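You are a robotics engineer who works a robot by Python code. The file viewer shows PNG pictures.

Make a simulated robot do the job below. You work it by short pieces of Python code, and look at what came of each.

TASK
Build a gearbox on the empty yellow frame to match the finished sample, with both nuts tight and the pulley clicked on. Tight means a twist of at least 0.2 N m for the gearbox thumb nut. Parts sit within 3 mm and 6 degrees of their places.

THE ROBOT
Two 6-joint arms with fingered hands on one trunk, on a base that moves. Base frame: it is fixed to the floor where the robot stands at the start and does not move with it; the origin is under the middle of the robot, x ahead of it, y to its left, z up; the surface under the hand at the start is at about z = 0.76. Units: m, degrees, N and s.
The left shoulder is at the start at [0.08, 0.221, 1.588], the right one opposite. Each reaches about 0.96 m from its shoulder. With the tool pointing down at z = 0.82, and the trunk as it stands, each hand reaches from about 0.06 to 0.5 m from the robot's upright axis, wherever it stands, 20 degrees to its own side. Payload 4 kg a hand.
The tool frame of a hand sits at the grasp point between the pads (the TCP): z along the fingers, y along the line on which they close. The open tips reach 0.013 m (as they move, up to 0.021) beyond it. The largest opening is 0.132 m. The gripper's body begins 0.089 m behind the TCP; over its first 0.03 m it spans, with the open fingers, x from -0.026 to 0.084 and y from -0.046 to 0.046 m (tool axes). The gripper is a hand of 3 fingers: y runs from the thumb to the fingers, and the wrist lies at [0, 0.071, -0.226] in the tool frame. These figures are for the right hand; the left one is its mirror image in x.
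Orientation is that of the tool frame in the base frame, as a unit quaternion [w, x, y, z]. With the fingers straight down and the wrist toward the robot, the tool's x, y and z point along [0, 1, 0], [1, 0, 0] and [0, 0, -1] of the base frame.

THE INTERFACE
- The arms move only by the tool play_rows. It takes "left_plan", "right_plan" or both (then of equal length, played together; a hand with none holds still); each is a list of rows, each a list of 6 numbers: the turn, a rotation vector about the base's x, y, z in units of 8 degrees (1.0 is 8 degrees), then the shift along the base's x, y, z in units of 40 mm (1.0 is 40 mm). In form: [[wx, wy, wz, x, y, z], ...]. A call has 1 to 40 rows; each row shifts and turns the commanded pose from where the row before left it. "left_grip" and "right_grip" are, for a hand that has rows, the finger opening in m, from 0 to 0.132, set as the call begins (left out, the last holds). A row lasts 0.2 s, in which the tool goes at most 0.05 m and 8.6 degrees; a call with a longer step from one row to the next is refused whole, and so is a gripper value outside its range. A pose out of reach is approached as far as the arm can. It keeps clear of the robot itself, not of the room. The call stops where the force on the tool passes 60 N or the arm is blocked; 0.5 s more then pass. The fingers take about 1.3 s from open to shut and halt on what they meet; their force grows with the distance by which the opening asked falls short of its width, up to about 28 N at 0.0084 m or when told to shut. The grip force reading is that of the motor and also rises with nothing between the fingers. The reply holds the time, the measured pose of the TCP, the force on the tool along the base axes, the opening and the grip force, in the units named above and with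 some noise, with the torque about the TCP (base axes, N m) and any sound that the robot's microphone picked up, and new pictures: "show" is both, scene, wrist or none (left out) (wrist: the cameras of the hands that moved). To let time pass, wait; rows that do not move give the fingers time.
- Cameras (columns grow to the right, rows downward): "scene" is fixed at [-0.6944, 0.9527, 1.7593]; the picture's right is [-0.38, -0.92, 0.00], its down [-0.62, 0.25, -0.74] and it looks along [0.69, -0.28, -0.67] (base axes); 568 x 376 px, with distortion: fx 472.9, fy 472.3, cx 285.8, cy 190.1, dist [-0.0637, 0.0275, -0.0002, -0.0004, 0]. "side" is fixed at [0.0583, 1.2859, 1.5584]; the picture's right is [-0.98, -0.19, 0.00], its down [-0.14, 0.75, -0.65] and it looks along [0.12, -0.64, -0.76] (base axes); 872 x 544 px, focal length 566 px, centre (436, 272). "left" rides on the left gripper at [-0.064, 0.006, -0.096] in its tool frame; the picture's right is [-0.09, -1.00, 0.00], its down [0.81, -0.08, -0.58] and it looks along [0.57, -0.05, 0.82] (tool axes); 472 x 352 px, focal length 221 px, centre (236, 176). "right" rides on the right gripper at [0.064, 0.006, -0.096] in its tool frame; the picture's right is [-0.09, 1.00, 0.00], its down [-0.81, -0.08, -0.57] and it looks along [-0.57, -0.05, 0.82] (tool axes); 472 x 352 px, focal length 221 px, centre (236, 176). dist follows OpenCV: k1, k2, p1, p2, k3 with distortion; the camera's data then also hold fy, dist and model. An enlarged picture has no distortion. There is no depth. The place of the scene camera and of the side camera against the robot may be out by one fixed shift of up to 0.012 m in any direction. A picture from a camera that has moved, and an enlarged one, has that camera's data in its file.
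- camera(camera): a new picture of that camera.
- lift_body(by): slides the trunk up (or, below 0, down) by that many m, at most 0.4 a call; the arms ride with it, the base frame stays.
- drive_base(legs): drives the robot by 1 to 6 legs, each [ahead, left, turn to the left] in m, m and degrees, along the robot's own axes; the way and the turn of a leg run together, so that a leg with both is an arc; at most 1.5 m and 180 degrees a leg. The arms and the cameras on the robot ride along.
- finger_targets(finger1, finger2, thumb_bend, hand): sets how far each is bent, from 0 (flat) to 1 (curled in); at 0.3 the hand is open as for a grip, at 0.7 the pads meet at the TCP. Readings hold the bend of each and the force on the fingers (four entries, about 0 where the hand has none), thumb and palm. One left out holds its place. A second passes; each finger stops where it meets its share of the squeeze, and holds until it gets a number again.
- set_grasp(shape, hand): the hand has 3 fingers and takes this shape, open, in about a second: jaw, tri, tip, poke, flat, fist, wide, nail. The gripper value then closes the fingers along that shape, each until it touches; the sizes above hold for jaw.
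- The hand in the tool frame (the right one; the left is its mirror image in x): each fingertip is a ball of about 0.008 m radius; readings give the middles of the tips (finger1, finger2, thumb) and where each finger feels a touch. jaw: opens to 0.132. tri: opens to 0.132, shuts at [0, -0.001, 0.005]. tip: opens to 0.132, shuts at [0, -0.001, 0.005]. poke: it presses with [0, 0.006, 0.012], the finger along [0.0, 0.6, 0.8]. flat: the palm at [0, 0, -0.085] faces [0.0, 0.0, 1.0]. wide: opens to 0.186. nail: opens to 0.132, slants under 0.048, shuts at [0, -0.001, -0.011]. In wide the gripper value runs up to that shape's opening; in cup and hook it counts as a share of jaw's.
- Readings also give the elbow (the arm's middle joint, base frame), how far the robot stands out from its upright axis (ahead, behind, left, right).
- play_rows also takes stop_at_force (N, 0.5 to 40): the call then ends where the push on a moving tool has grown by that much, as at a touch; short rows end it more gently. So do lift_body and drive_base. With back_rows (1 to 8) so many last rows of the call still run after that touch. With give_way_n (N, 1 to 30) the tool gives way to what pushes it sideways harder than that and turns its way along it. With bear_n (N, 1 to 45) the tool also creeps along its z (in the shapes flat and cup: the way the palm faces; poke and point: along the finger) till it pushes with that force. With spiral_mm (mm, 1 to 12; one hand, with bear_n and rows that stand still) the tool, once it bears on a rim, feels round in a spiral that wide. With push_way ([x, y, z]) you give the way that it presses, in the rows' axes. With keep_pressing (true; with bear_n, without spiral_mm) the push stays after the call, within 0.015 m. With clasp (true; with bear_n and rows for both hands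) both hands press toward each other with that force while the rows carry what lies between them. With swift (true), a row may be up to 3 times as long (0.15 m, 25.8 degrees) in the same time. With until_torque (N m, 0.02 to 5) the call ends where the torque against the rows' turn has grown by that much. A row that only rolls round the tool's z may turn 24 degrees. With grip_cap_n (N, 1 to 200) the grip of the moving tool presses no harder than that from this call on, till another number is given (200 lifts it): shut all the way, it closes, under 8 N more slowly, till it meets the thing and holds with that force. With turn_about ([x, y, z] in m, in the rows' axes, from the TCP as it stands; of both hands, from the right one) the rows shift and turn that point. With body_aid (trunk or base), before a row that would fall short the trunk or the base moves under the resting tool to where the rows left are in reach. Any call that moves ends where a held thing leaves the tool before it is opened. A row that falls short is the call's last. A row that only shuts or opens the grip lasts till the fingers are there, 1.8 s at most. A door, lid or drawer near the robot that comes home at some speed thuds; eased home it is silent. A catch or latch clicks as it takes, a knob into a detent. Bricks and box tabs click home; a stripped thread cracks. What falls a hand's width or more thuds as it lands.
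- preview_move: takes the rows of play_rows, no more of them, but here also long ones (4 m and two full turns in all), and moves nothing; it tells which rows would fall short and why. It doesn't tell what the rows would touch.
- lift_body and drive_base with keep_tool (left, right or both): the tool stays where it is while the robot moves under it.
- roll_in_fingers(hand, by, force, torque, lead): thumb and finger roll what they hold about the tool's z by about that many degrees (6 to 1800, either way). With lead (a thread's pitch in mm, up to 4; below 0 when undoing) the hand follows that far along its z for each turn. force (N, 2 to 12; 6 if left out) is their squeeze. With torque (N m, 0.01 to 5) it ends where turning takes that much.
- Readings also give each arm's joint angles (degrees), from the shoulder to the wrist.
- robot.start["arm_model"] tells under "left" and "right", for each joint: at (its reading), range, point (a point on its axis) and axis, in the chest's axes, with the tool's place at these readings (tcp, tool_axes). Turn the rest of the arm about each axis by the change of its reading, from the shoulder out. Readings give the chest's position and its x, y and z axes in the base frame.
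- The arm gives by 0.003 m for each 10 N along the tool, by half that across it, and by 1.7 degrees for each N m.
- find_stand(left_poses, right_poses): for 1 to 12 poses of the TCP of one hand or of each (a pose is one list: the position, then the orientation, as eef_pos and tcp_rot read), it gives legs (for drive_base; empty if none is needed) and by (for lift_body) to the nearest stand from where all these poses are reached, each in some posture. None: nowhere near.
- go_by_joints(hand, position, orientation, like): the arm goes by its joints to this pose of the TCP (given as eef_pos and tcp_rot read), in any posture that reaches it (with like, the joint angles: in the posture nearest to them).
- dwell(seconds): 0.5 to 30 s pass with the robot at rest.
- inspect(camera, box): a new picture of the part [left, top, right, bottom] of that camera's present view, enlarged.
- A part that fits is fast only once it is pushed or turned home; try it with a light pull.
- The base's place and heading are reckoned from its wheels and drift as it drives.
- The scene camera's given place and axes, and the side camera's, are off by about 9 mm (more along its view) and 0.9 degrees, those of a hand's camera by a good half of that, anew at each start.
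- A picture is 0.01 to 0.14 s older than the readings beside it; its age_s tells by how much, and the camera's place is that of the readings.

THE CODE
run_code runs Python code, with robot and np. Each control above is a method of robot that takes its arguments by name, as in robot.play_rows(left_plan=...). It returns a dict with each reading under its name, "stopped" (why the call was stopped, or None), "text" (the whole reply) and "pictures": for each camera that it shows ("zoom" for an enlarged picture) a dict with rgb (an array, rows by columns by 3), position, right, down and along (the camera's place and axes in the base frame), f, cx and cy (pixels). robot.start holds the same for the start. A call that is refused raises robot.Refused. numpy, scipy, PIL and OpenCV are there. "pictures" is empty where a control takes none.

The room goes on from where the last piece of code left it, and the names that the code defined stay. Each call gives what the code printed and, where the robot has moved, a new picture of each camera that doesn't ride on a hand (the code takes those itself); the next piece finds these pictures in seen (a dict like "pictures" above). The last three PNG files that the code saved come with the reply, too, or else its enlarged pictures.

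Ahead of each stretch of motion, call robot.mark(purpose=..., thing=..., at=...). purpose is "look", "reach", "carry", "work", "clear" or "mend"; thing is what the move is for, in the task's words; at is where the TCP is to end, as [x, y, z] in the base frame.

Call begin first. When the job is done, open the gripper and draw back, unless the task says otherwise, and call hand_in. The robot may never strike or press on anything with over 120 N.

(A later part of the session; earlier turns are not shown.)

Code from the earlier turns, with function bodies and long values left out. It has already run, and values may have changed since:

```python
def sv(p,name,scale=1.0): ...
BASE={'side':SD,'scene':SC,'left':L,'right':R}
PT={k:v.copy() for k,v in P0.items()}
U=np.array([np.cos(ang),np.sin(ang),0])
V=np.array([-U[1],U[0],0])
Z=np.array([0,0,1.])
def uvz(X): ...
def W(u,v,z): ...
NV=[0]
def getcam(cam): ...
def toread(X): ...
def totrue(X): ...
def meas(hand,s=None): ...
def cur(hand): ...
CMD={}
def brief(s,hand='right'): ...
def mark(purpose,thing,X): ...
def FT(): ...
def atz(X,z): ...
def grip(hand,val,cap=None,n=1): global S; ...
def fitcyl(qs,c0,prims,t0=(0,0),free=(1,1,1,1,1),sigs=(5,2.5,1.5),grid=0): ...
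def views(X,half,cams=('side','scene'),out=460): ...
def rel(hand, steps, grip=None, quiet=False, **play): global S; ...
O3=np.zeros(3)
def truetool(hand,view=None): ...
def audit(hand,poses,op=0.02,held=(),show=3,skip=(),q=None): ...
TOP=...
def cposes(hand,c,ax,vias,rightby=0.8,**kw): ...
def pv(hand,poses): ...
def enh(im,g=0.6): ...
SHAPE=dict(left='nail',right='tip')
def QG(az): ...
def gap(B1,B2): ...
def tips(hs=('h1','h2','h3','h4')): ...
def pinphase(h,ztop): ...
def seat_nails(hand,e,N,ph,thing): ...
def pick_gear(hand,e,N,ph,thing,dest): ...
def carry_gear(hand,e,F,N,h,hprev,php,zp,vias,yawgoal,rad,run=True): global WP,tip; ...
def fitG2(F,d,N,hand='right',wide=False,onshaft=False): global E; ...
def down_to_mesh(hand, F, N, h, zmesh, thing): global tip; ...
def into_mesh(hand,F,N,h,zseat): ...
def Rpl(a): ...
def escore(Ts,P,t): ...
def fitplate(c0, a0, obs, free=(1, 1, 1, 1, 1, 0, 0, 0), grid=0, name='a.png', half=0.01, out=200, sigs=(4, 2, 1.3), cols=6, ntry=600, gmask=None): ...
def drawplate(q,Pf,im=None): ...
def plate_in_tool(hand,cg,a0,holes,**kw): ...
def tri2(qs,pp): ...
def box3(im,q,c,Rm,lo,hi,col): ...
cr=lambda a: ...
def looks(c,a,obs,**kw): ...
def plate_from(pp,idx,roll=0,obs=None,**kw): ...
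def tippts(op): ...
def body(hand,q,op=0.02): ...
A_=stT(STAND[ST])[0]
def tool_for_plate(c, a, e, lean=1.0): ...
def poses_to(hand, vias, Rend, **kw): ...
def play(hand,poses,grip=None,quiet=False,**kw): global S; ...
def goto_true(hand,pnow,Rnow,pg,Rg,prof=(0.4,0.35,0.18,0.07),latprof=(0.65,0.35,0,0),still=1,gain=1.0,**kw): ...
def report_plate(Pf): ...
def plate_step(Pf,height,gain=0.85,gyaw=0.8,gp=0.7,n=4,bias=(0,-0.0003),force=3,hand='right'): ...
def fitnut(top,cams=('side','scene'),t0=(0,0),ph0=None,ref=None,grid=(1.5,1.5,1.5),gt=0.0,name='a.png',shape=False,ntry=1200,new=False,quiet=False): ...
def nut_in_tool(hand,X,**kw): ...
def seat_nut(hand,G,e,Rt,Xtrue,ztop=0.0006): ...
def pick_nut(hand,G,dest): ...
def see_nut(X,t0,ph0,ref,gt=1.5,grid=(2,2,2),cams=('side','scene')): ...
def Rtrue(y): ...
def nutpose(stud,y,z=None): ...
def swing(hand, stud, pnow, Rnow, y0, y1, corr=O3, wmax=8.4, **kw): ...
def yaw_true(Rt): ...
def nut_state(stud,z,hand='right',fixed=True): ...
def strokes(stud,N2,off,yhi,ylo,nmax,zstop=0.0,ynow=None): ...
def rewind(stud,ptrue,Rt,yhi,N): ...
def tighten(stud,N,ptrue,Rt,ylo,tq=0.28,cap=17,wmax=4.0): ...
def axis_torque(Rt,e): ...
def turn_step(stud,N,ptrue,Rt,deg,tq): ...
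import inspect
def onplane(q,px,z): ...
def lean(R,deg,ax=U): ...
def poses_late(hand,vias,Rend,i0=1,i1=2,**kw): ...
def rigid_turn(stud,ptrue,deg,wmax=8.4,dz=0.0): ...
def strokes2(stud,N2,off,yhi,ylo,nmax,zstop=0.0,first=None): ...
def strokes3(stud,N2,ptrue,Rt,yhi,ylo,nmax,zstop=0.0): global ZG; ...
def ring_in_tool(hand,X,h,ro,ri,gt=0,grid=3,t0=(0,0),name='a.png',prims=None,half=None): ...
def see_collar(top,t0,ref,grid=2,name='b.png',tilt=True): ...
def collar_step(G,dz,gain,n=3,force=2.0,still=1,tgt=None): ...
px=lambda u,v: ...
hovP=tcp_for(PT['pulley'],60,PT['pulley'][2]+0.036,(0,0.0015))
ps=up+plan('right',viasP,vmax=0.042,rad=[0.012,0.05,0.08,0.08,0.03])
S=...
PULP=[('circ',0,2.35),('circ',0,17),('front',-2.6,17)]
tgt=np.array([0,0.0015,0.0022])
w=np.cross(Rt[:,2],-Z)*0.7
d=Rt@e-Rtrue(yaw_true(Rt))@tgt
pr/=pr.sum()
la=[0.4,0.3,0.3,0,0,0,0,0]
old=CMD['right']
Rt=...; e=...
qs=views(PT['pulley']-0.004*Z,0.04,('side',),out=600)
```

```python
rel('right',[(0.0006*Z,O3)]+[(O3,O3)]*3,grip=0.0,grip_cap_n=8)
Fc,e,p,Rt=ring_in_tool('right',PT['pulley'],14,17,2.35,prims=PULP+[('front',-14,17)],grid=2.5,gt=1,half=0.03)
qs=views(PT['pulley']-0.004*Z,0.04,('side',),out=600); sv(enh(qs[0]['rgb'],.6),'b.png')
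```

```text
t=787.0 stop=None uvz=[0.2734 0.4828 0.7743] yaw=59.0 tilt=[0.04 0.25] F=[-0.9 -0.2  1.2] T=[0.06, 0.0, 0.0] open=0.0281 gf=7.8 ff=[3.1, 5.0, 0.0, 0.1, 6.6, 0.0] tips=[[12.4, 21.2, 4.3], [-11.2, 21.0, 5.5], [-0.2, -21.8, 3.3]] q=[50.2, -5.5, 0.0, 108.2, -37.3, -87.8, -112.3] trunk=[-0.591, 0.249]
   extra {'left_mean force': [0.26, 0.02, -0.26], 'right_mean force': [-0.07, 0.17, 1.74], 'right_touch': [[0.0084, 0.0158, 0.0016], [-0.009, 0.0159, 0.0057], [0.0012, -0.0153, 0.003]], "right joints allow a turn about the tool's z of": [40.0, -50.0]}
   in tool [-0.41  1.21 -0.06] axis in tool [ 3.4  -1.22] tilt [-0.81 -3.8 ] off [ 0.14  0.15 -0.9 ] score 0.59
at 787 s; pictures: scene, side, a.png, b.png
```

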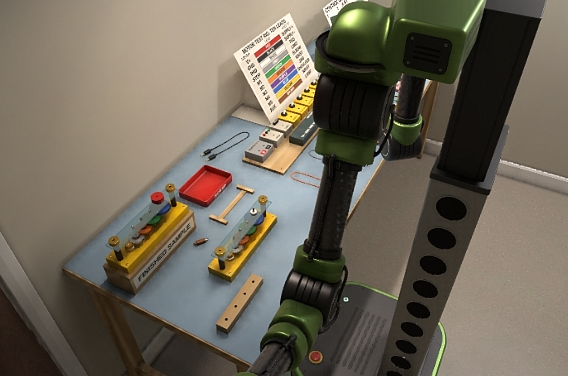

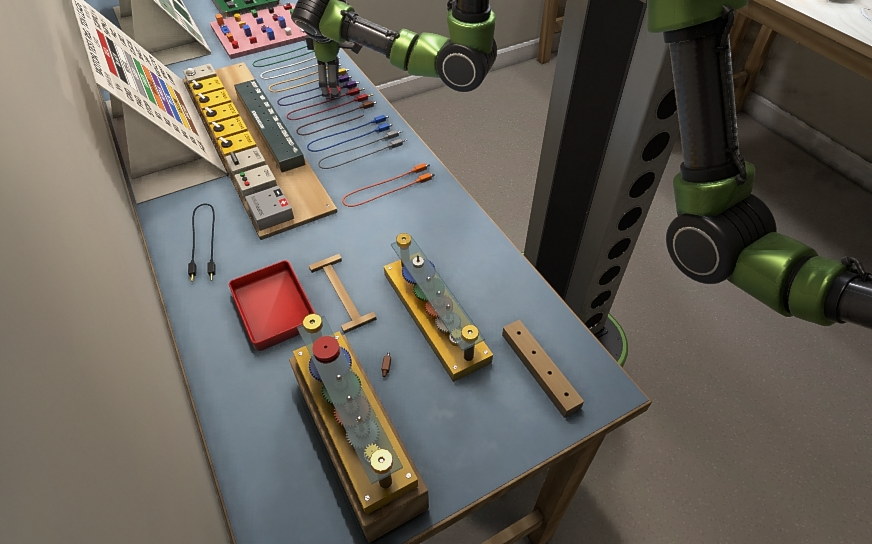

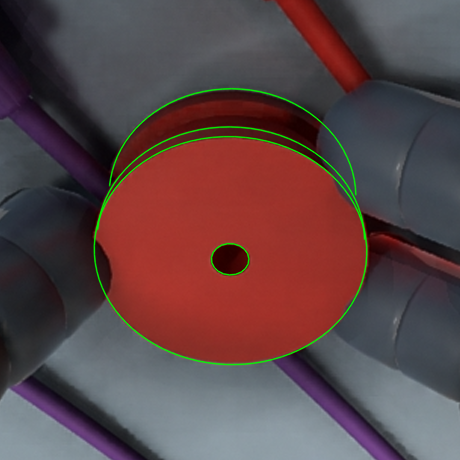

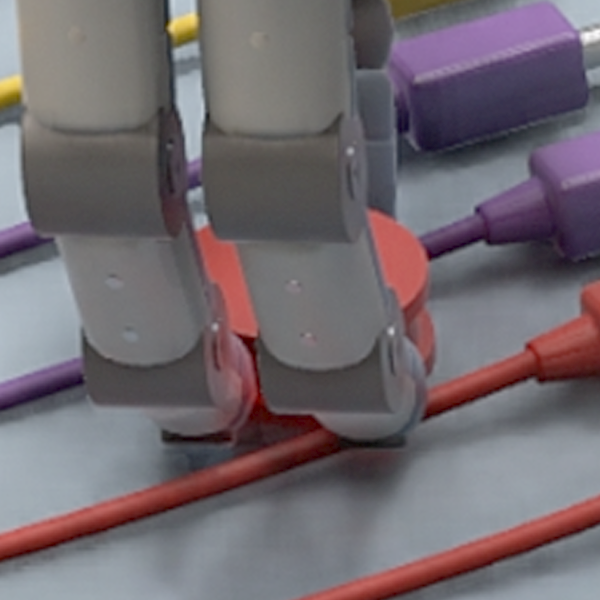

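```python
mark('carry','pulley',atz(TOP['h4'],0.88))
rel('right',[(x*Z,O3) for x in(0.003,0.007,0.008,0.008,0.006)])
PULF=PULP+[('front',-14,17)]
Fc,e,p,Rt=ring_in_tool('right',PT['pulley']+0.032*Z,14,17,2.35,prims=PULF,grid=4,gt=1,half=0.03)
qs=views(PT['pulley']+0.026*Z,0.04,('side',),out=600); sv(enh(qs[0]['rgb'],.6),'b.png')
```

```text
t=788.5 stop=None uvz=[0.2722 0.4812 0.8055] yaw=58.9 tilt=[0.04 0.25] F=[ 0.6  0.3 -0.6] T=[0.02, -0.03, 0.0] open=0.028 gf=7.9 ff=[3.2, 3.6, 0.0, 0.0, 6.9, 0.1] tips=[[13.2, 20.1, 4.8], [-12.2, 19.4, 4.3], [-0.2, -21.8, 3.3]] q=[50.4, -4.9, 0.0, 112.9, -37.3, -91.9, -115.7] trunk=[-0.591, 0.249]
   extra {'right_touch': [[0.0081, 0.0167, 0.0025], [-0.0098, 0.0149, 0.0031], [0.0012, -0.0144, 0.0033]], "right joints allow a turn about the tool's z of": [30.0, -50.0]}
   in tool [-0.6   1.05 -0.26] axis in tool [ 1.88 -1.81] tilt [ 0.42 -2.76] off [ 0.33 -0.89  0.1 ] score 0.57
at 788 s; pictures: scene, side, a.png, b.png
```

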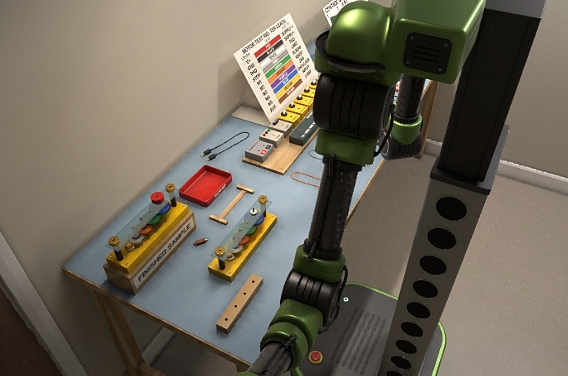

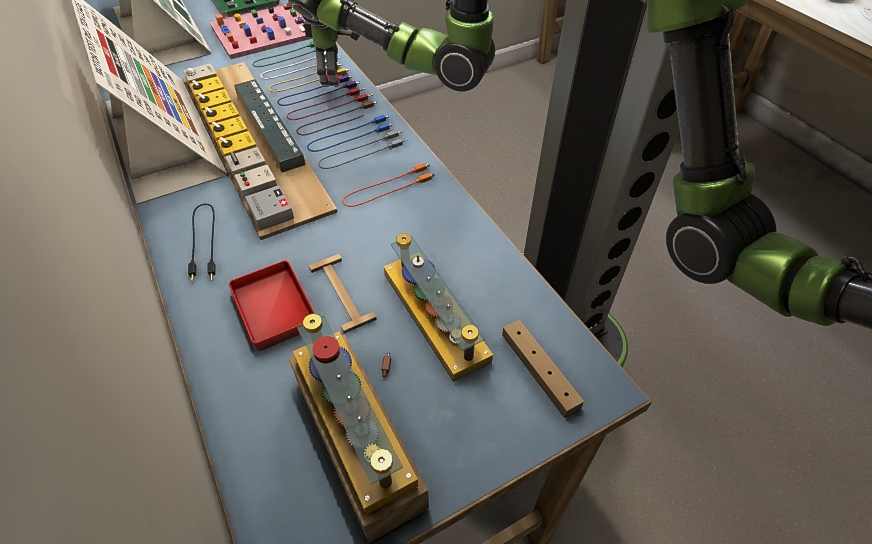

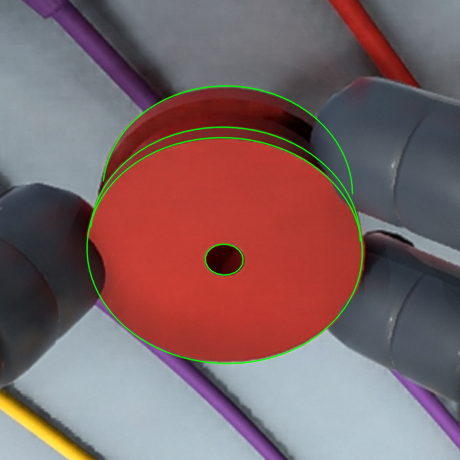

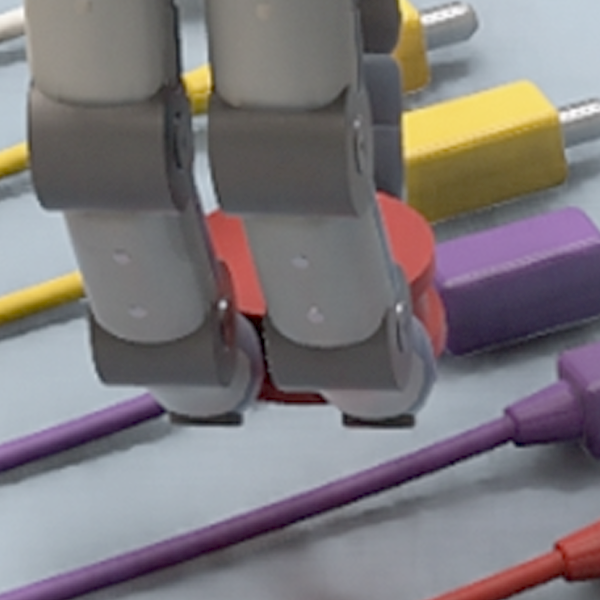

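```python
tip=TOP['h4'].copy()
pc,Rc=CMD['right']; Rn=A_@Rc; axT=Rt.T@Fc['ax']; axT[:2]*=0.8; axT/=np.linalg.norm(axT)
axp=Rt@axT; foot=totrue(pc)+Rt@e-0.014*axp; dy=180-yaw_true(Rt)
vias=[(foot+0.03*Z-0.025*U+0.01*V,dy*0.04),(W(0.12,0.545,0.85),dy*0.24),(W(-0.11,0.595,0.872),dy*0.58),(W(-0.30,0.60,0.882),dy*0.88),(atz(tip,0.882),dy),(tip+0.0045*Z,dy)]
ps=cposes('right',foot,axp,vias,vmax=0.021,rad=[0.02,0.08,0.08,0.04,0.012]); print(len(ps),pv('right',ps))
audit('right',ps,0.028,held=[((0.01,0.001,0.007),0.008),((-0.01,0.001,0.007),0.008)],show=3,skip=('table',))
if len(ps)<=40 and pv('right',ps).startswith('every'):
    mark('carry','pulley',totrue(ps[-1][0])); play('right',ps)
def see_pulley(top,t0,ref,grid=2,name='b.png',tilt=True):
    qs=views(top-0.006*Z,0.025,out=460); pr=[('circ',0,2.35),('circ',0,2.35),('circ',0,17)]
    F=fitcyl(qs,top,pr,t0=t0,free=(1,1,1,0,0),sigs=(5,2.5,1.5),grid=grid)
    if tilt: F=fitcyl(qs,F['c'],pr+[('front',-14,17)],t0=t0,free=(1,1,1,1,1),sigs=(2.5,1.5))
    sv(np.hstack(F['ims']),name); G=dict(top=F['c'],c=F['c']-0.014*F['ax'],ax=F['ax'],tilt=F['tilt'])
    print('pulley top',(uvz(G['top']-ref)*1000).round(2),'foot',(uvz(G['c']-ref)*1000).round(2),'tilt',G['tilt'].round(2),round(F['score'],2),'top over frame',round((G['top'][2]-FT())*1000,2)); return G
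Gp=see_pulley(tip+0.0185*Z,(0,0),tip,grid=4)
Fc,e,p,Rt=ring_in_tool('right',Gp['top'],14,17,2.35,prims=PULF,grid=3,gt=1,half=0.03)
```

```text
36 every row is in reach
0 [0.266 0.486 0.814] [  49   -5    0  114  -38  -93 -117] dq 2 0.0 (99, 'rig', 10) (127, 'rig', 1) other arm 444
3 [0.218 0.505 0.843] [  41   -8    0  123  -38  -96 -122] dq 3 0.0 (92, 'rig', 9) (108, 'rig', 1) other arm 431
6 [0.162 0.527 0.855] [  30  -12    0  128  -38  -98 -123] dq 4 0.0 (81, 'rig', 9) (87, 'rig', 1) other arm 423
9 [0.104 0.546 0.864] [  18  -14    0  131  -39 -100 -123] dq 4 0.0 (72, 'rig', 7) (73, 'rig', 1) other arm 426
12 [0.045 0.561 0.871] [   5  -15    0  134  -40 -102 -122] dq 4 0.0 (67, 'rig', 7) (63, 'rig', 1) other arm 436
15 [-0.015  0.574  0.877] [  -7  -15    0  134  -41 -104 -122] dq 4 0.0 (58, 'rig', 15) (57, 'rig', 1) other arm 424
18 [-0.075  0.587  0.882] [ -19  -12    0  133  -41 -105 -122] dq 4 0.0 (52, 'rig', 15) (54, 'rig', 1) other arm 379
21 [-0.136  0.594  0.887] [ -29   -9    0  131  -41 -105 -124] dq 3 0.0 (58, 'rig', 15) (73, 'rig', 0) other arm 333
24 [-0.198  0.598  0.89 ] [ -38   -5    0  128  -41 -104 -127] dq 3 0.0 (95, 'nB', 9) (114, 'rig', 0) other arm 290
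27 [-0.26   0.6    0.894] [ -45   -1    0  123  -39 -102 -130] dq 2 0.0 (50, 'nB', 7) (58, 'nB', 1) other arm 250
30 [-0.321  0.598  0.896] [ -51    4    0  118  -37  -99 -133] dq 2 0.0 (25, 'nB', 8) (25, 'nB', 1) other arm 215
33 [-0.383  0.59   0.895] [ -57    9    0  112  -35  -96 -135] dq 2 0.0 (26, 'sh4', 7) (19, 'sh4', 1) other arm 177
35 [-0.39   0.589  0.879] [ -57    8    0  110  -34  -93 -134] dq 1 0.0 (16, 'sh4', 7) (4, 'sh4', 1) other arm 178
36 rows
t=796.6 stop=None uvz=[-0.3896  0.5899  0.8778] yaw=180.0 tilt=[1.32 1.5 ] F=[-0.2 -0.5  0.1] T=[0.02, 0.0, -0.02] open=0.0277 gf=7.5 ff=[2.8, 3.9, 0.0, 0.1, 6.6, 0.1] tips=[[11.5, 20.0, 3.8], [-12.2, 19.4, 4.3], [-0.2, -21.8, 3.3]] q=[-57.7, 7.4, 0.0, 111.1, -34.9, -93.5, -132.6] trunk=[-0.591, 0.249]
   extra {'right_touch': [[0.0086, 0.016, 0.0017], [-0.0098, 0.015, 0.003], [0.0009, -0.0152, 0.0032]], "right joints allow a turn about the tool's z of": [40.0, -40.0]}
pulley top [ 0.7  -0.52 18.67] foot [ 1.09 -0.78  4.68] tilt [-1.6   1.09] 0.53 top over frame 92.78
   in tool [-0.83  1.02 -0.49] axis in tool [ 1.15 -2.83] tilt [-0.25  1.26] off [-1.65 -0.48 -1.06] score 0.59
at 797 s; pictures: scene, side, b.png, a.png
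```

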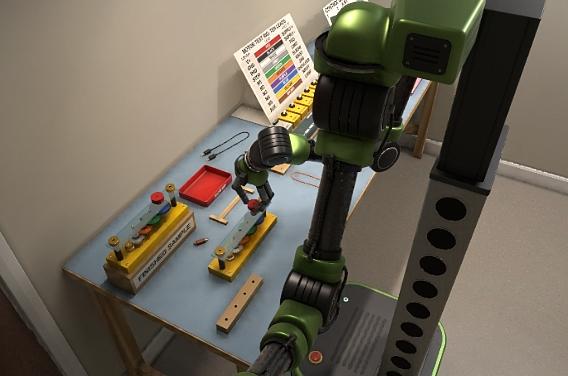

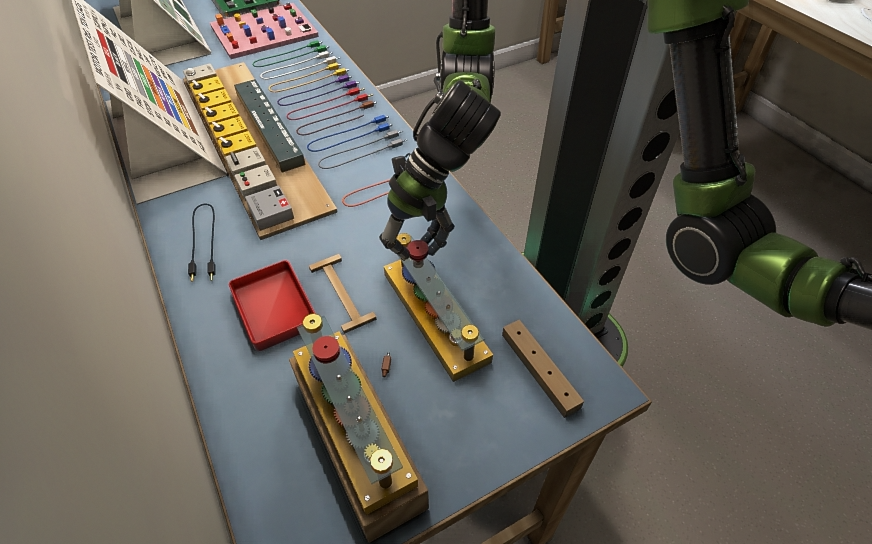

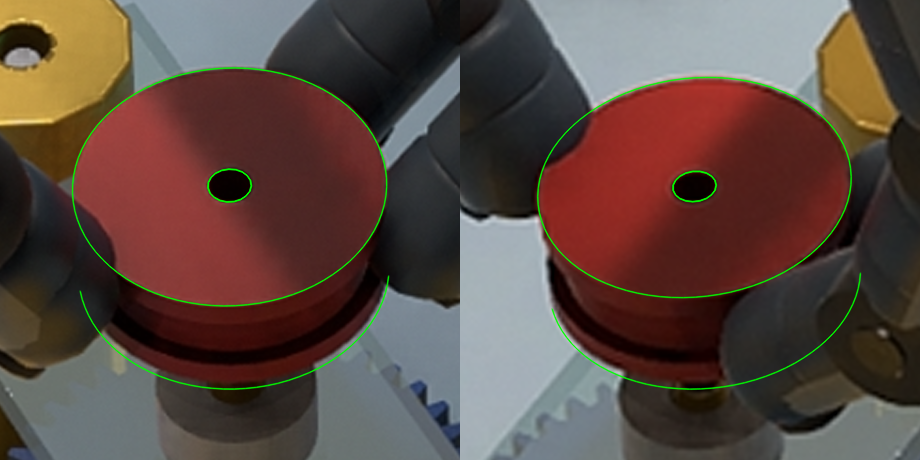

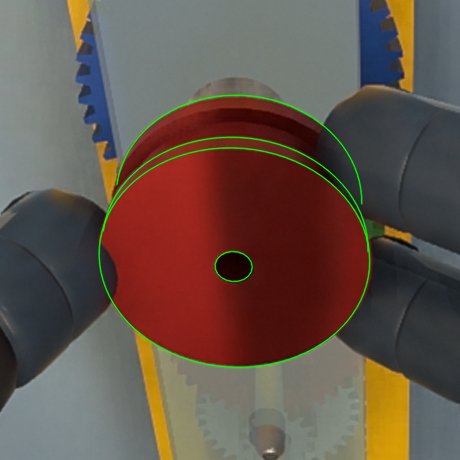

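```python
src=inspect.getsource(see_pulley).replace('-14,17','-13,17').replace('0.014*','0.013*'); exec(src)
PULF=PULP+[('front',-13,17)]
Gs=see_pulley(PT['Spul'],(0,0),PT['Spul'],grid=2,name='c.png')
Ns=fitnut(PT['SnB'],ref=PT['SnB'],name='a.png'); Ns2=fitnut(PT['SnA'],ref=PT['SnA'],name='a.png')
print('sample pulley over nuts',(Gs['top'][2]-Ns['top'][2])*1000,(Gs['top'][2]-Ns2['top'][2])*1000)
for k in range(2): Gp=see_pulley(Gp['top'],(0,0),tip,grid=1)
Fc,e,p,Rt=ring_in_tool('right',Gp['top'],13,17,2.35,prims=PULF,grid=3,gt=1,half=0.03)
```

```text
pulley top [ 0.09  0.03 -0.14] foot [  0.06   0.04 -13.14] tilt [ 0.15 -0.03] 0.79 top over frame 146.82
nut top [ 0.35 -0.02 -0.31] foot [  0.35  -0.02 -16.31] tilt [0. 0.] vertex phase 1.1 shape [12.95 10.    3.25] 0.74
nut top [ 0.38  0.04 -0.44] foot [  0.38   0.04 -16.44] tilt [0. 0.] vertex phase 1.6 shape [12.95 10.    3.25] 0.72
sample pulley over nuts 7.470845752684752 7.630231851165403
pulley top [ 0.63 -0.49 18.71] foot [ 0.98 -0.76  5.71] tilt [-1.52  1.2 ] 0.6 top over frame 92.82
pulley top [ 0.62 -0.49 18.73] foot [ 0.97 -0.77  5.74] tilt [-1.56  1.23] 0.6 top over frame 92.84
   in tool [-0.24  1.13 -1.3 ] axis in tool [-0.12 -2.86] tilt [-1.52  1.29] off [-1.   -0.64 -0.3 ] score 0.6
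at 797 s; pictures: c.png, b.png, a.png
```

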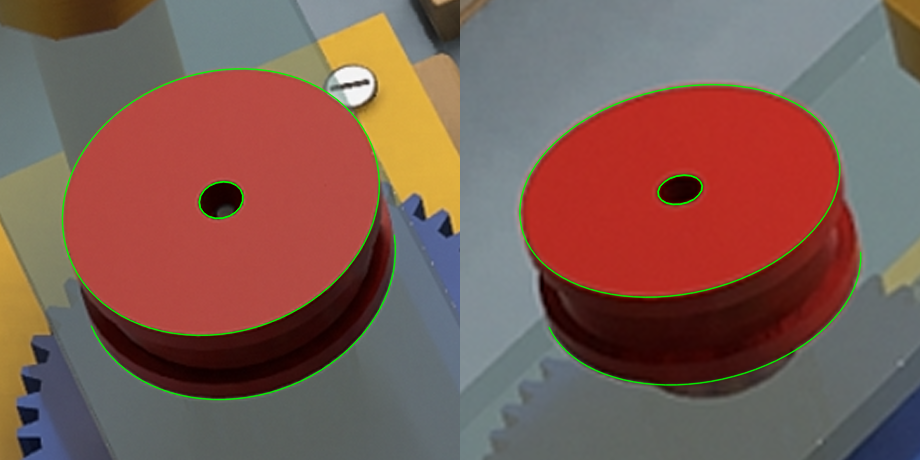

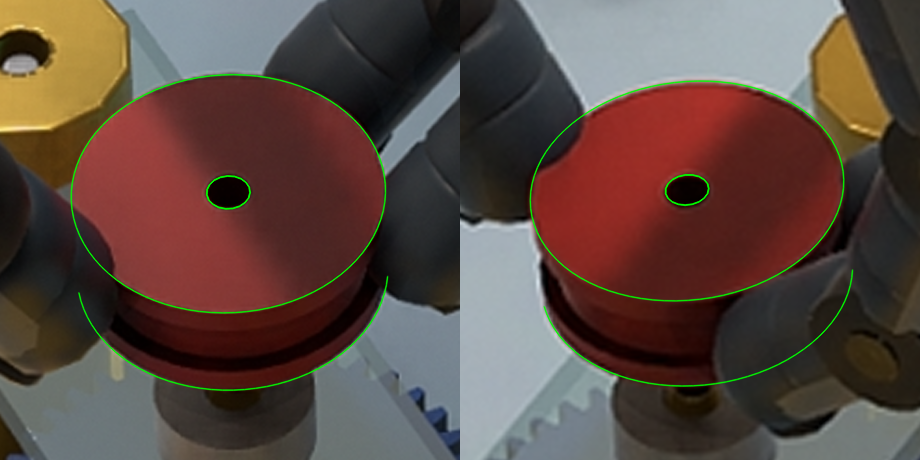

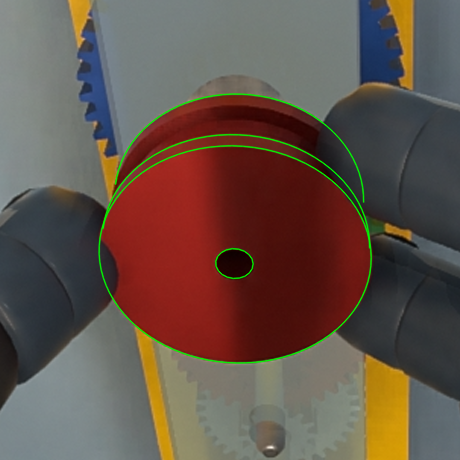

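```python
def pul_correct(G,e,Rt,h,gain=0.8,gw=0.85,force=2.5):
    w=np.cross(G['ax'],Z)*gw; tcp=G['top']-Rt@e; d=(tip+h*Z-G['c']); d[:2]*=gain; dd=d+np.cross(w,tcp-G['c'])
    rel('right',[(dd*[0.6,0.6,0.45],w*0.6),(dd*[0.4,0.4,0.55],w*0.4),(O3,O3)],stop_at_force=force)
    return see_pulley(G['top']+d,(0,0),tip,grid=2.5)
mark('carry','pulley',atz(tip,FT()+0.078))
Gp=pul_correct(Gp,e,Rt,0.0015)
```

```text
t=797.7 stop=None uvz=[-0.3917  0.5894  0.8748] yaw=179.9 tilt=[0.43 2.6 ] F=[-0.3 -0.2 -0.2] T=[0.0, -0.02, -0.01] open=0.0278 gf=8.1 ff=[2.8, 4.4, 0.0, 0.0, 6.9, 0.0] tips=[[11.5, 20.0, 3.8], [-12.2, 19.4, 4.3], [-0.2, -21.8, 3.3]] q=[-57.8, 6.4, 0.0, 111.4, -35.1, -91.7, -131.3] trunk=[-0.591, 0.249]
   extra {'right_touch': [[0.0077, 0.0163, 0.0023], [-0.0096, 0.0154, 0.003], [0.0013, -0.0145, 0.0026]], "right joints allow a turn about the tool's z of": [40.0, -40.0]}
pulley top [ 0.12 -0.09 14.9 ] foot [ 0.17 -0.36  1.9 ] tilt [-0.19  1.2 ] 0.6 top over frame 89.01
at 798 s; pictures: scene, side, b.png
```

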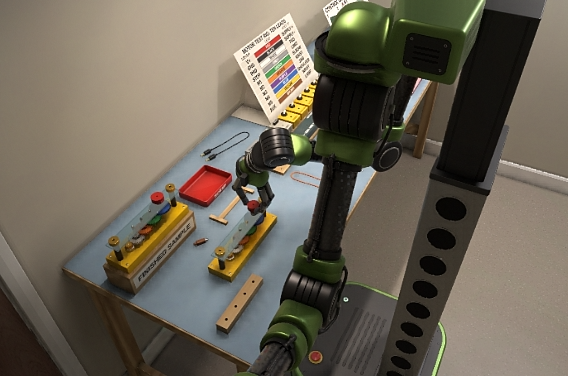

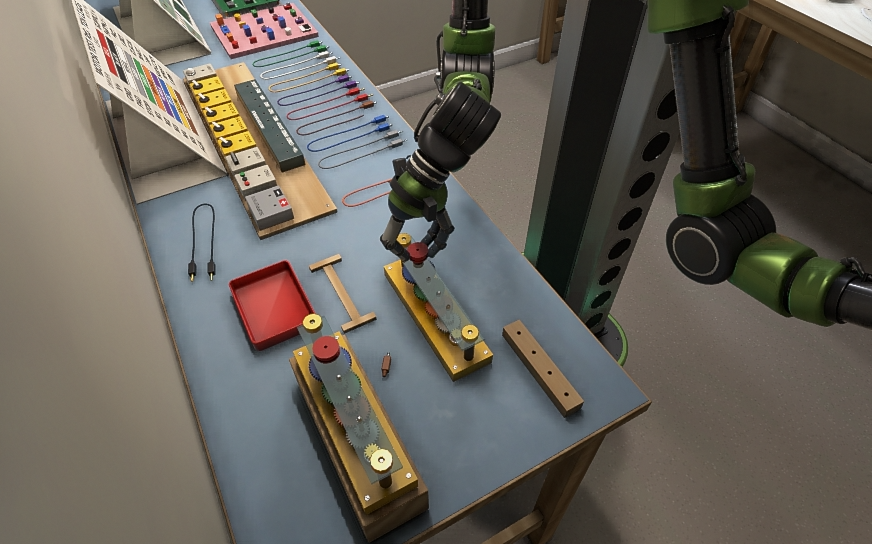

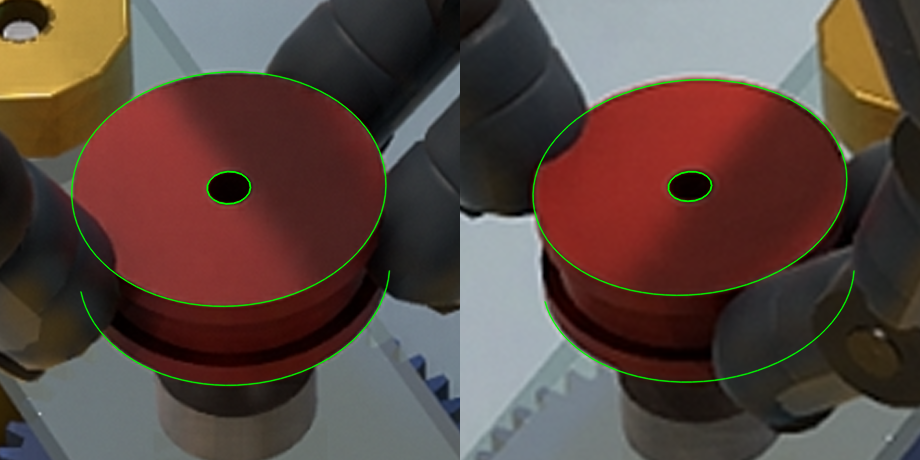

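```python
old=CMD['right']
rel('right',[(0.0002*V-0.0012*Z,O3)]+[(-0.0017*Z,O3)]*7+[(O3,O3)],stop_at_force=3.0)
zt=Gp['top'][2]+(meas('right')[0][2]-old[0][2])
Gp=see_pulley(atz(tip,zt),(0,0),tip,grid=3)
Fc,e,p,Rt=ring_in_tool('right',Gp['top'],13,17,2.35,prims=PULF,grid=3,gt=1,half=0.03)
```

```text
t=799.6 stop=None uvz=[-0.3899  0.5888  0.8617] yaw=180.0 tilt=[0.42 2.6 ] F=[-0.8  0.1  0.1] T=[0.0, -0.03, 0.03] open=0.0278 gf=8.5 ff=[2.6, 4.4, 0.0, 0.1, 6.8, 0.0] tips=[[11.5, 20.0, 3.8], [-12.2, 19.4, 4.3], [-0.2, -21.8, 3.3]] q=[-57.8, 5.6, 0.0, 110.2, -35.2, -90.1, -130.2] trunk=[-0.591, 0.249]
   extra {'right_touch': [[0.008, 0.0159, 0.0014], [-0.0097, 0.0157, 0.0037], [0.0006, -0.0156, 0.0029]], "right joints allow a turn about the tool's z of": [40.0, -40.0]}
pulley top [ 0.48 -0.59  3.55] foot [ 0.35 -0.54 -9.45] tilt [ 0.57 -0.25] 0.64 top over frame 77.66
   in tool [-0.13  1.01 -1.69] axis in tool [ 0.98 -2.47] tilt [0.68 0.01] off [-1.42  0.12 -0.78] score 0.62
at 800 s; pictures: scene, side, b.png, a.png
```

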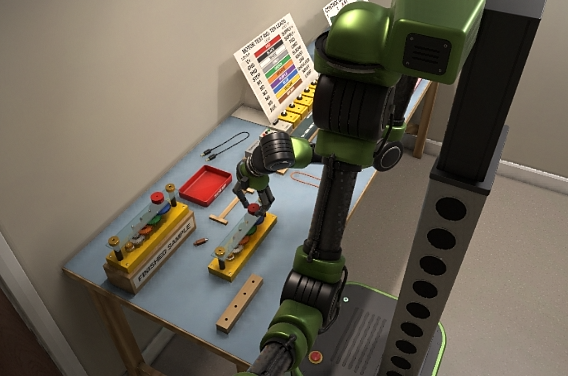

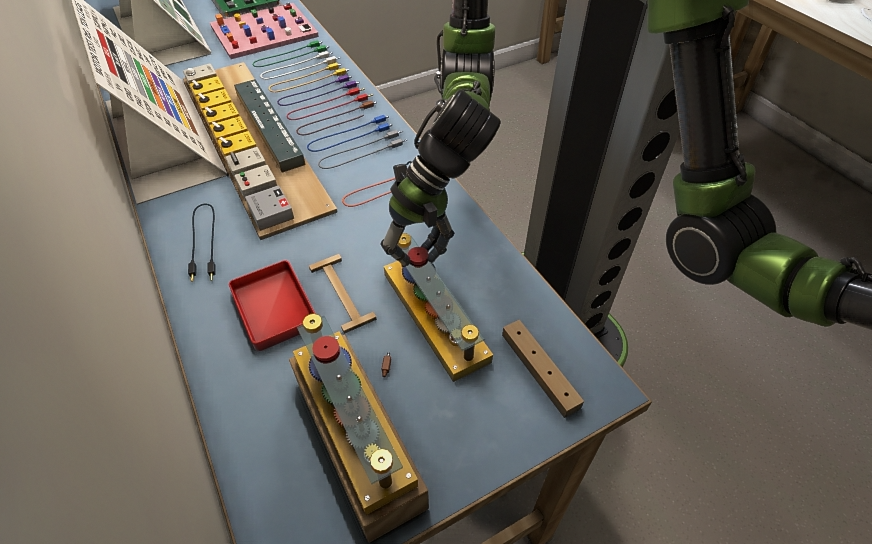

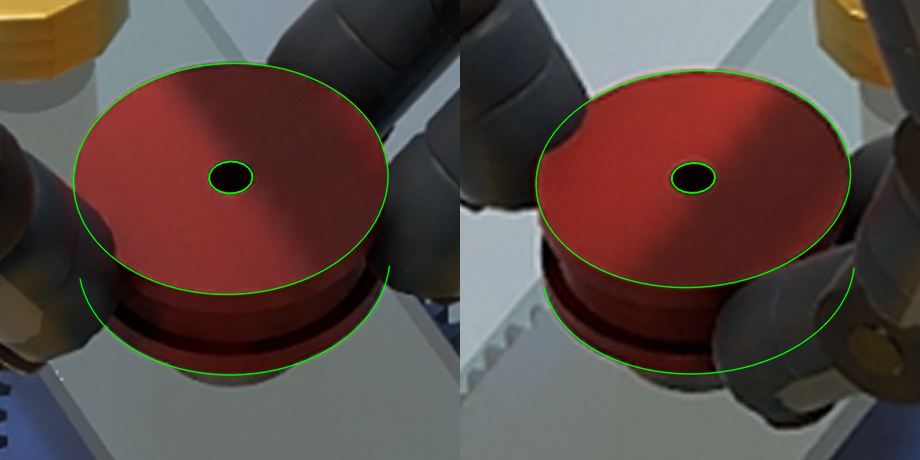

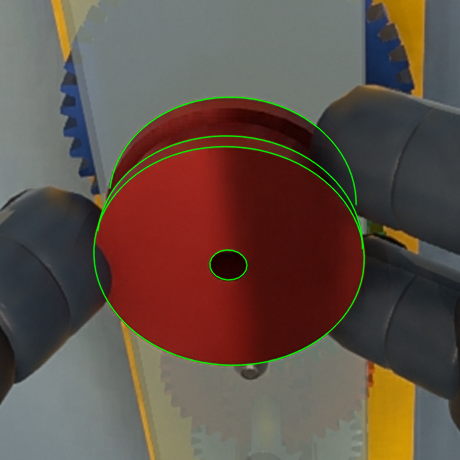

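```python
mark('work','pulley',atz(tip,FT()+0.074))
grip('right',0.0,cap=200)
rel('right',[(O3,O3)]*7,bear_n=12,push_way=[0,0,-1])
print(S['text'][:600])
Gp=see_pulley(atz(tip,FT()+0.077),(0,0),tip,grid=2)
Fc,e,p,Rt=ring_in_tool('right',Gp['top'],13,17,2.35,prims=PULF,grid=3,gt=1,half=0.03)
```

```text
t=800.4 stop=None uvz=[-0.3905  0.5899  0.861 ] yaw=180.0 tilt=[0.32 2.55] F=[-1.1 -0.1  0. ] T=[0.01, 0.01, -0.01] open=0.0246 gf=28.0 ff=[13.2, 15.3, 0.0, 0.0, 27.8, 0.0] tips=[[11.3, 16.8, 3.4], [-11.9, 17.1, 3.9], [-0.6, -18.4, 2.2]] q=[-57.8, 5.6, 0.0, 110.2, -35.1, -90.0, -130.2] trunk=[-0.591, 0.249]
   extra {'left_mean force': [0.11, 0.03, 0.27], 'right_mean force': [-0.11, 0.45, 0.08], 'right_touch': [[0.0093, 0.0151, 0.0047], [-0.0103, 0.014, 0.0044], [-0.0006, -0.0141, 0.0018]], "right joints allow a turn about the tool's z of": [40.0, -40.0]}
t=802.0 stop=None uvz=[-0.3895  0.5882  0.8578] yaw=179.9 tilt=[0.22 2.5 ] F=[ 0.1 -1.3 12.2] T=[-0.15, 0.13, 0.03] open=0.0245 gf=27.9 ff=[16.4, 19.0, 0.1, 0.1, 31.1, 0.1] tips=[[11.3, 16.8, 3.4], [-12.2, 16.2, 4.4], [-0.6, -18.4, 2.2]] q=[-57.8, 5.5, 0.0, 109.7, -35.0, -89.5, -129.8] trunk=[-0.591, 0.249]
   extra {'left_mean force': [-0.12, 0.11, -0.19], 'right_mean force': [-1.09, -0.37, 9.18], 'right_touch': [[0.0101, 0.0158, 0.0045], [-0.0093, 0.0134, 0.0042], [0.0005, -0.0147, 0.0015]], "right joints allow a turn about the tool's z of": [40.0, -40.0], 'heard': 'snap'}
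clock: 802.0
left_eef_pos: [-0.4147, 0.9984, 0.8989]
left_tcp_rot: [0.001, 0.987, -0.16, 0.002]
left_force: [0.5, 0.0, 0.5]
left_mean force: [-0.12, 0.11, -0.19]
left_ft_torque: [-0.01, 0.01, 0.01]
left_opening: 0.0218
left_grip_force: 0.0
left_shape: nail
left_bend: [0.69, 0.69, 0.48]
left_finger forces: [0.1, 0.0, 0.0, 0.1, 0.1, 0.0]
left_fingertips: [[-0.0117, 0.0187, -0.0113], [0.012, 0.0191, -0.01], [-0.0001, -0.0203, -0.0125]]
left_joint angles: [94.7, 22.5, 0.0, 94.2, 35.0, -94.7, 127.2]
left_elbow: [-0.2116, 0.6993, 1.0087]
right_eef_pos: [0.206, 0.6792, 0.8578]
right_tcp_rot: [-0.019,
pulley top [ 0.43 -1.81  2.31] foot [  0.36  -0.73 -10.65] tilt [ 0.31 -4.74] 0.56 top over frame 76.42
   in tool [ 0.37  1.58 -4.67] axis in tool [0.61 1.64] tilt [ 0.59 -4.2 ] off [-1.84  0.32  0.14] score 0.53
at 802 s; pictures: scene, side, b.png, a.png
```

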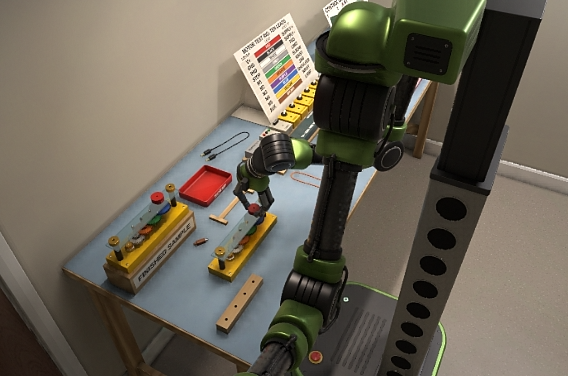

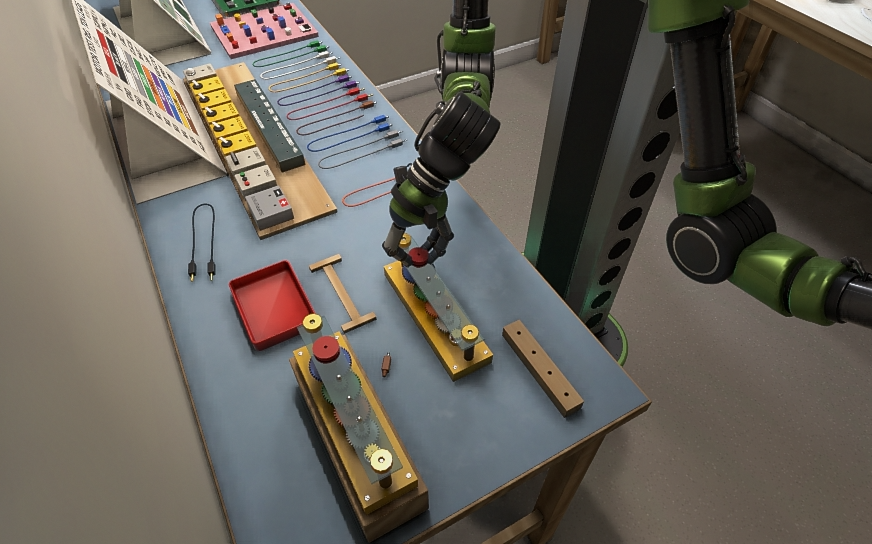

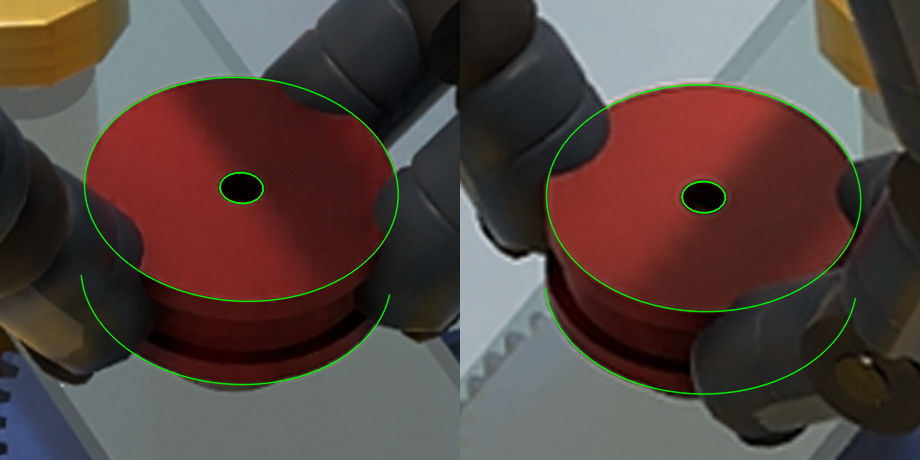

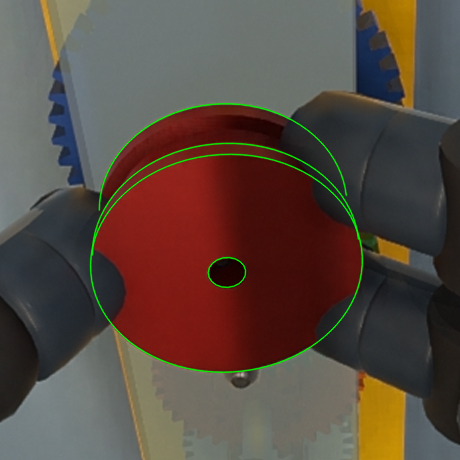

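```python
w=-np.radians(3.0)*U
print('top moves toward',uvz(np.cross(w,Z)))
cpt=atz(tip,FT()+0.068); tcp=Gp['top']-Rt@e
dd=np.cross(w,tcp-cpt)+0.0045*Z+0.0005*V
mark('work','pulley',tcp+dd)
rel('right',[(dd*0.35,w*0.35),(dd*0.35,w*0.35),(dd*0.3,w*0.3),(O3,O3),(O3,O3)],grip=0.0,grip_cap_n=12)
Gp=see_pulley(atz(tip,FT()+0.0768),(0,0),tip,grid=2)
Fc,e,p,Rt=ring_in_tool('right',Gp['top'],13,17,2.35,prims=PULF,grid=3,gt=1,half=0.03)
```

```text
top moves toward [ 0.      0.0524 -0.    ]
t=803.2 stop=None uvz=[-0.3902  0.5901  0.8586] yaw=180.0 tilt=[ 0.04 -0.62] F=[-1.3  0.4  4.4] T=[-0.01, 0.06, -0.01] open=0.0241 gf=12.4 ff=[8.1, 10.3, 0.1, 0.0, 14.2, 0.1] tips=[[11.3, 16.8, 3.4], [-11.4, 17.2, 4.0], [0.7, -18.3, 2.8]] q=[-56.2, 6.6, 0.0, 109.2, -31.9, -91.2, -131.2] trunk=[-0.591, 0.249]
   extra {'left_mean force': [0.08, -0.13, -0.11], 'right_mean force': [-0.93, -0.56, 3.88], 'right_touch': [[0.0096, 0.0142, 0.0031], [-0.0103, 0.0145, 0.0032], [0.0, -0.0148, 0.0027]], "right joints allow a turn about the tool's z of": [40.0, -40.0]}
pulley top [0.76 0.09 2.51] foot [  0.48   0.29 -10.49] tilt [ 1.25 -0.86] 0.56 top over frame 76.62
   in tool [ 0.3   0.86 -3.86] axis in tool [ 1.43 -0.11] tilt [1.41 0.85] off [-1.38  0.54 -0.62] score 0.52
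at 803 s; pictures: scene, side, b.png, a.png
```

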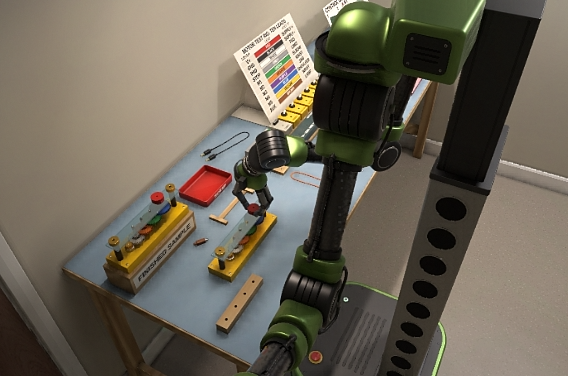

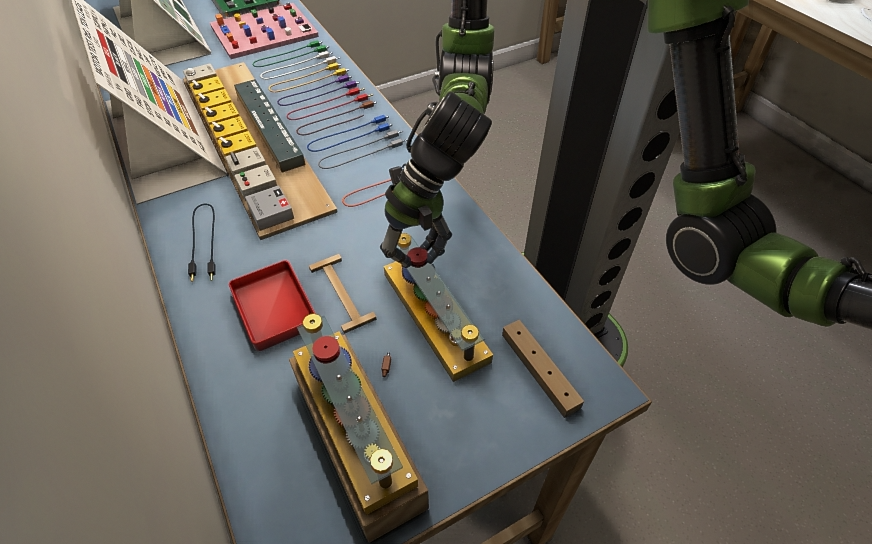

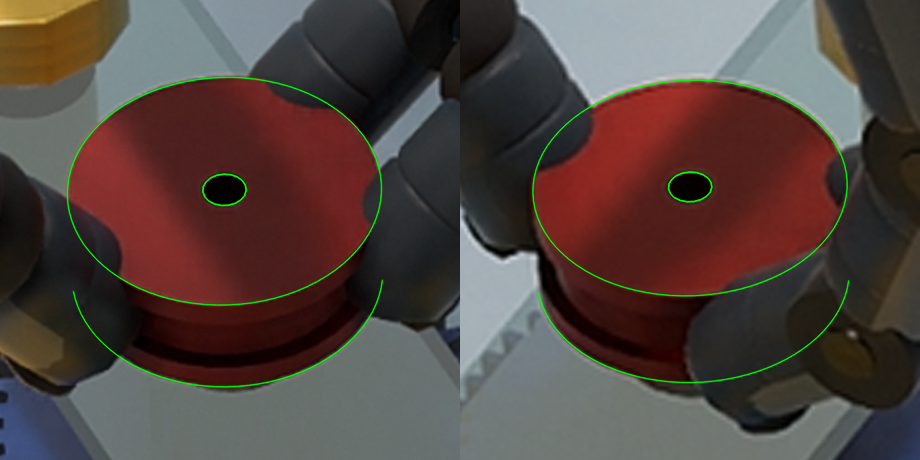

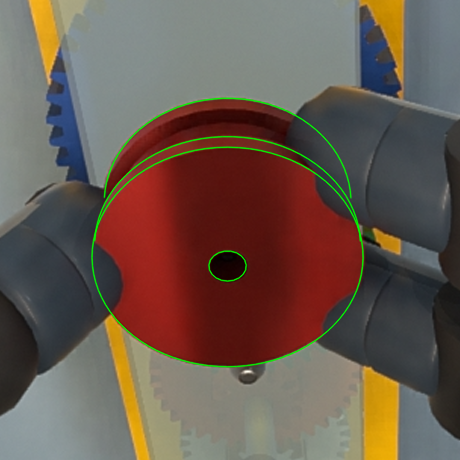

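```python
mark('work','pulley',cur('right')[:3]+0.004*Z)
rel('right',[(0.0013*Z,O3)]*3+[(O3,O3)]*3,stop_at_force=7)
Gp=see_pulley(atz(tip,FT()+0.0772),(0,0),tip,grid=2)
Fc,e,p,Rt=ring_in_tool('right',Gp['top'],13,17,2.35,prims=PULF,grid=3,gt=1,half=0.03)
```

```text
t=804.6 stop=None uvz=[-0.3902  0.5889  0.8593] yaw=179.9 tilt=[ 0.03 -0.87] F=[-1.2 -0.4 -0.6] T=[-0.05, 0.01, 0.0] open=0.0231 gf=12.0 ff=[7.0, 9.2, 0.0, 0.1, 11.8, 0.1] tips=[[11.3, 16.8, 3.4], [-11.4, 17.2, 4.0], [0.7, -18.3, 2.8]] q=[-56.2, 6.7, 0.0, 109.4, -31.9, -91.5, -131.4] trunk=[-0.591, 0.249]
   extra {'left_mean force': [-0.2, -0.28, -0.26], 'right_mean force': [-1.49, 1.14, -1.25], 'right_touch': [[0.0096, 0.0138, 0.0033], [-0.01, 0.014, 0.0029], [0.0002, -0.0144, 0.0028]], "right joints allow a turn about the tool's z of": [40.0, -40.0]}
pulley top [0.99 0.28 3.44] foot [ 0.69  0.31 -9.56] tilt [ 1.31 -0.11] 0.56 top over frame 77.55
   in tool [ 0.29  0.76 -3.51] axis in tool [ 1.62 -0.47] tilt [1.47 1.17] off [ 0.01  0.24 -0.55] score 0.52
at 805 s; pictures: scene, side, b.png, a.png
```

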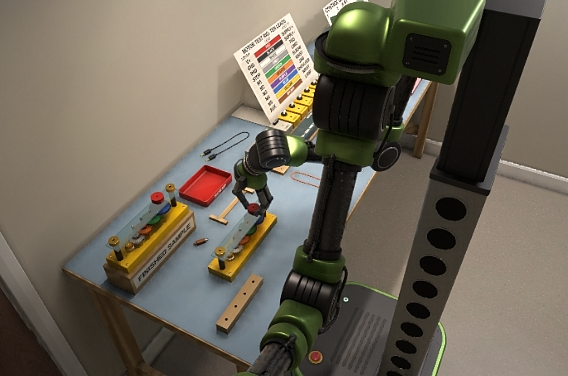

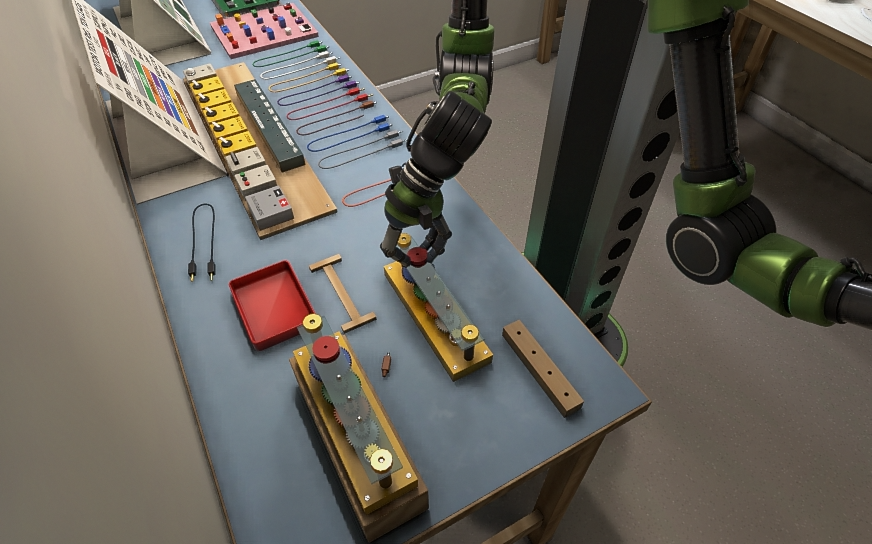

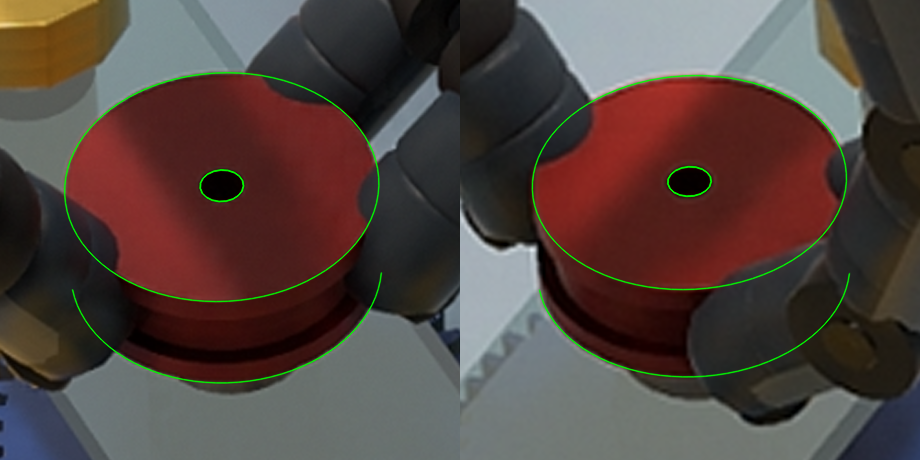

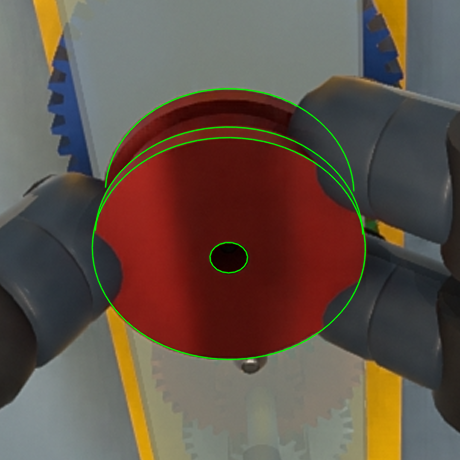

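```python
def borepic(top,cams=('side','scene','right'),half=0.0045,g=0.35,out=360):
    getcam('right'); NV[0]+=1
    p,Rt=truetool('right'); ims=[]
    for c in cams:
        X=top if c!='right' else p+Rt@e
        acc=np.mean([views(X,half,(c,),out=out)[0]['rgb'].astype(float) for _ in range(4)],0)
        ims.append((255*np.clip(acc/np.percentile(acc,60),0,1)**0.6).astype(np.uint8))
    return np.hstack(ims)
im1=borepic(Gp['top']); sv(im1,'a.png')
qs=views(atz(tip,FT()+0.04),0.05,out=600); sv(np.hstack([enh(q['rgb'],.6) for q in qs]),'b.png')
```

```text
at 805 s; pictures: a.png, b.png
```

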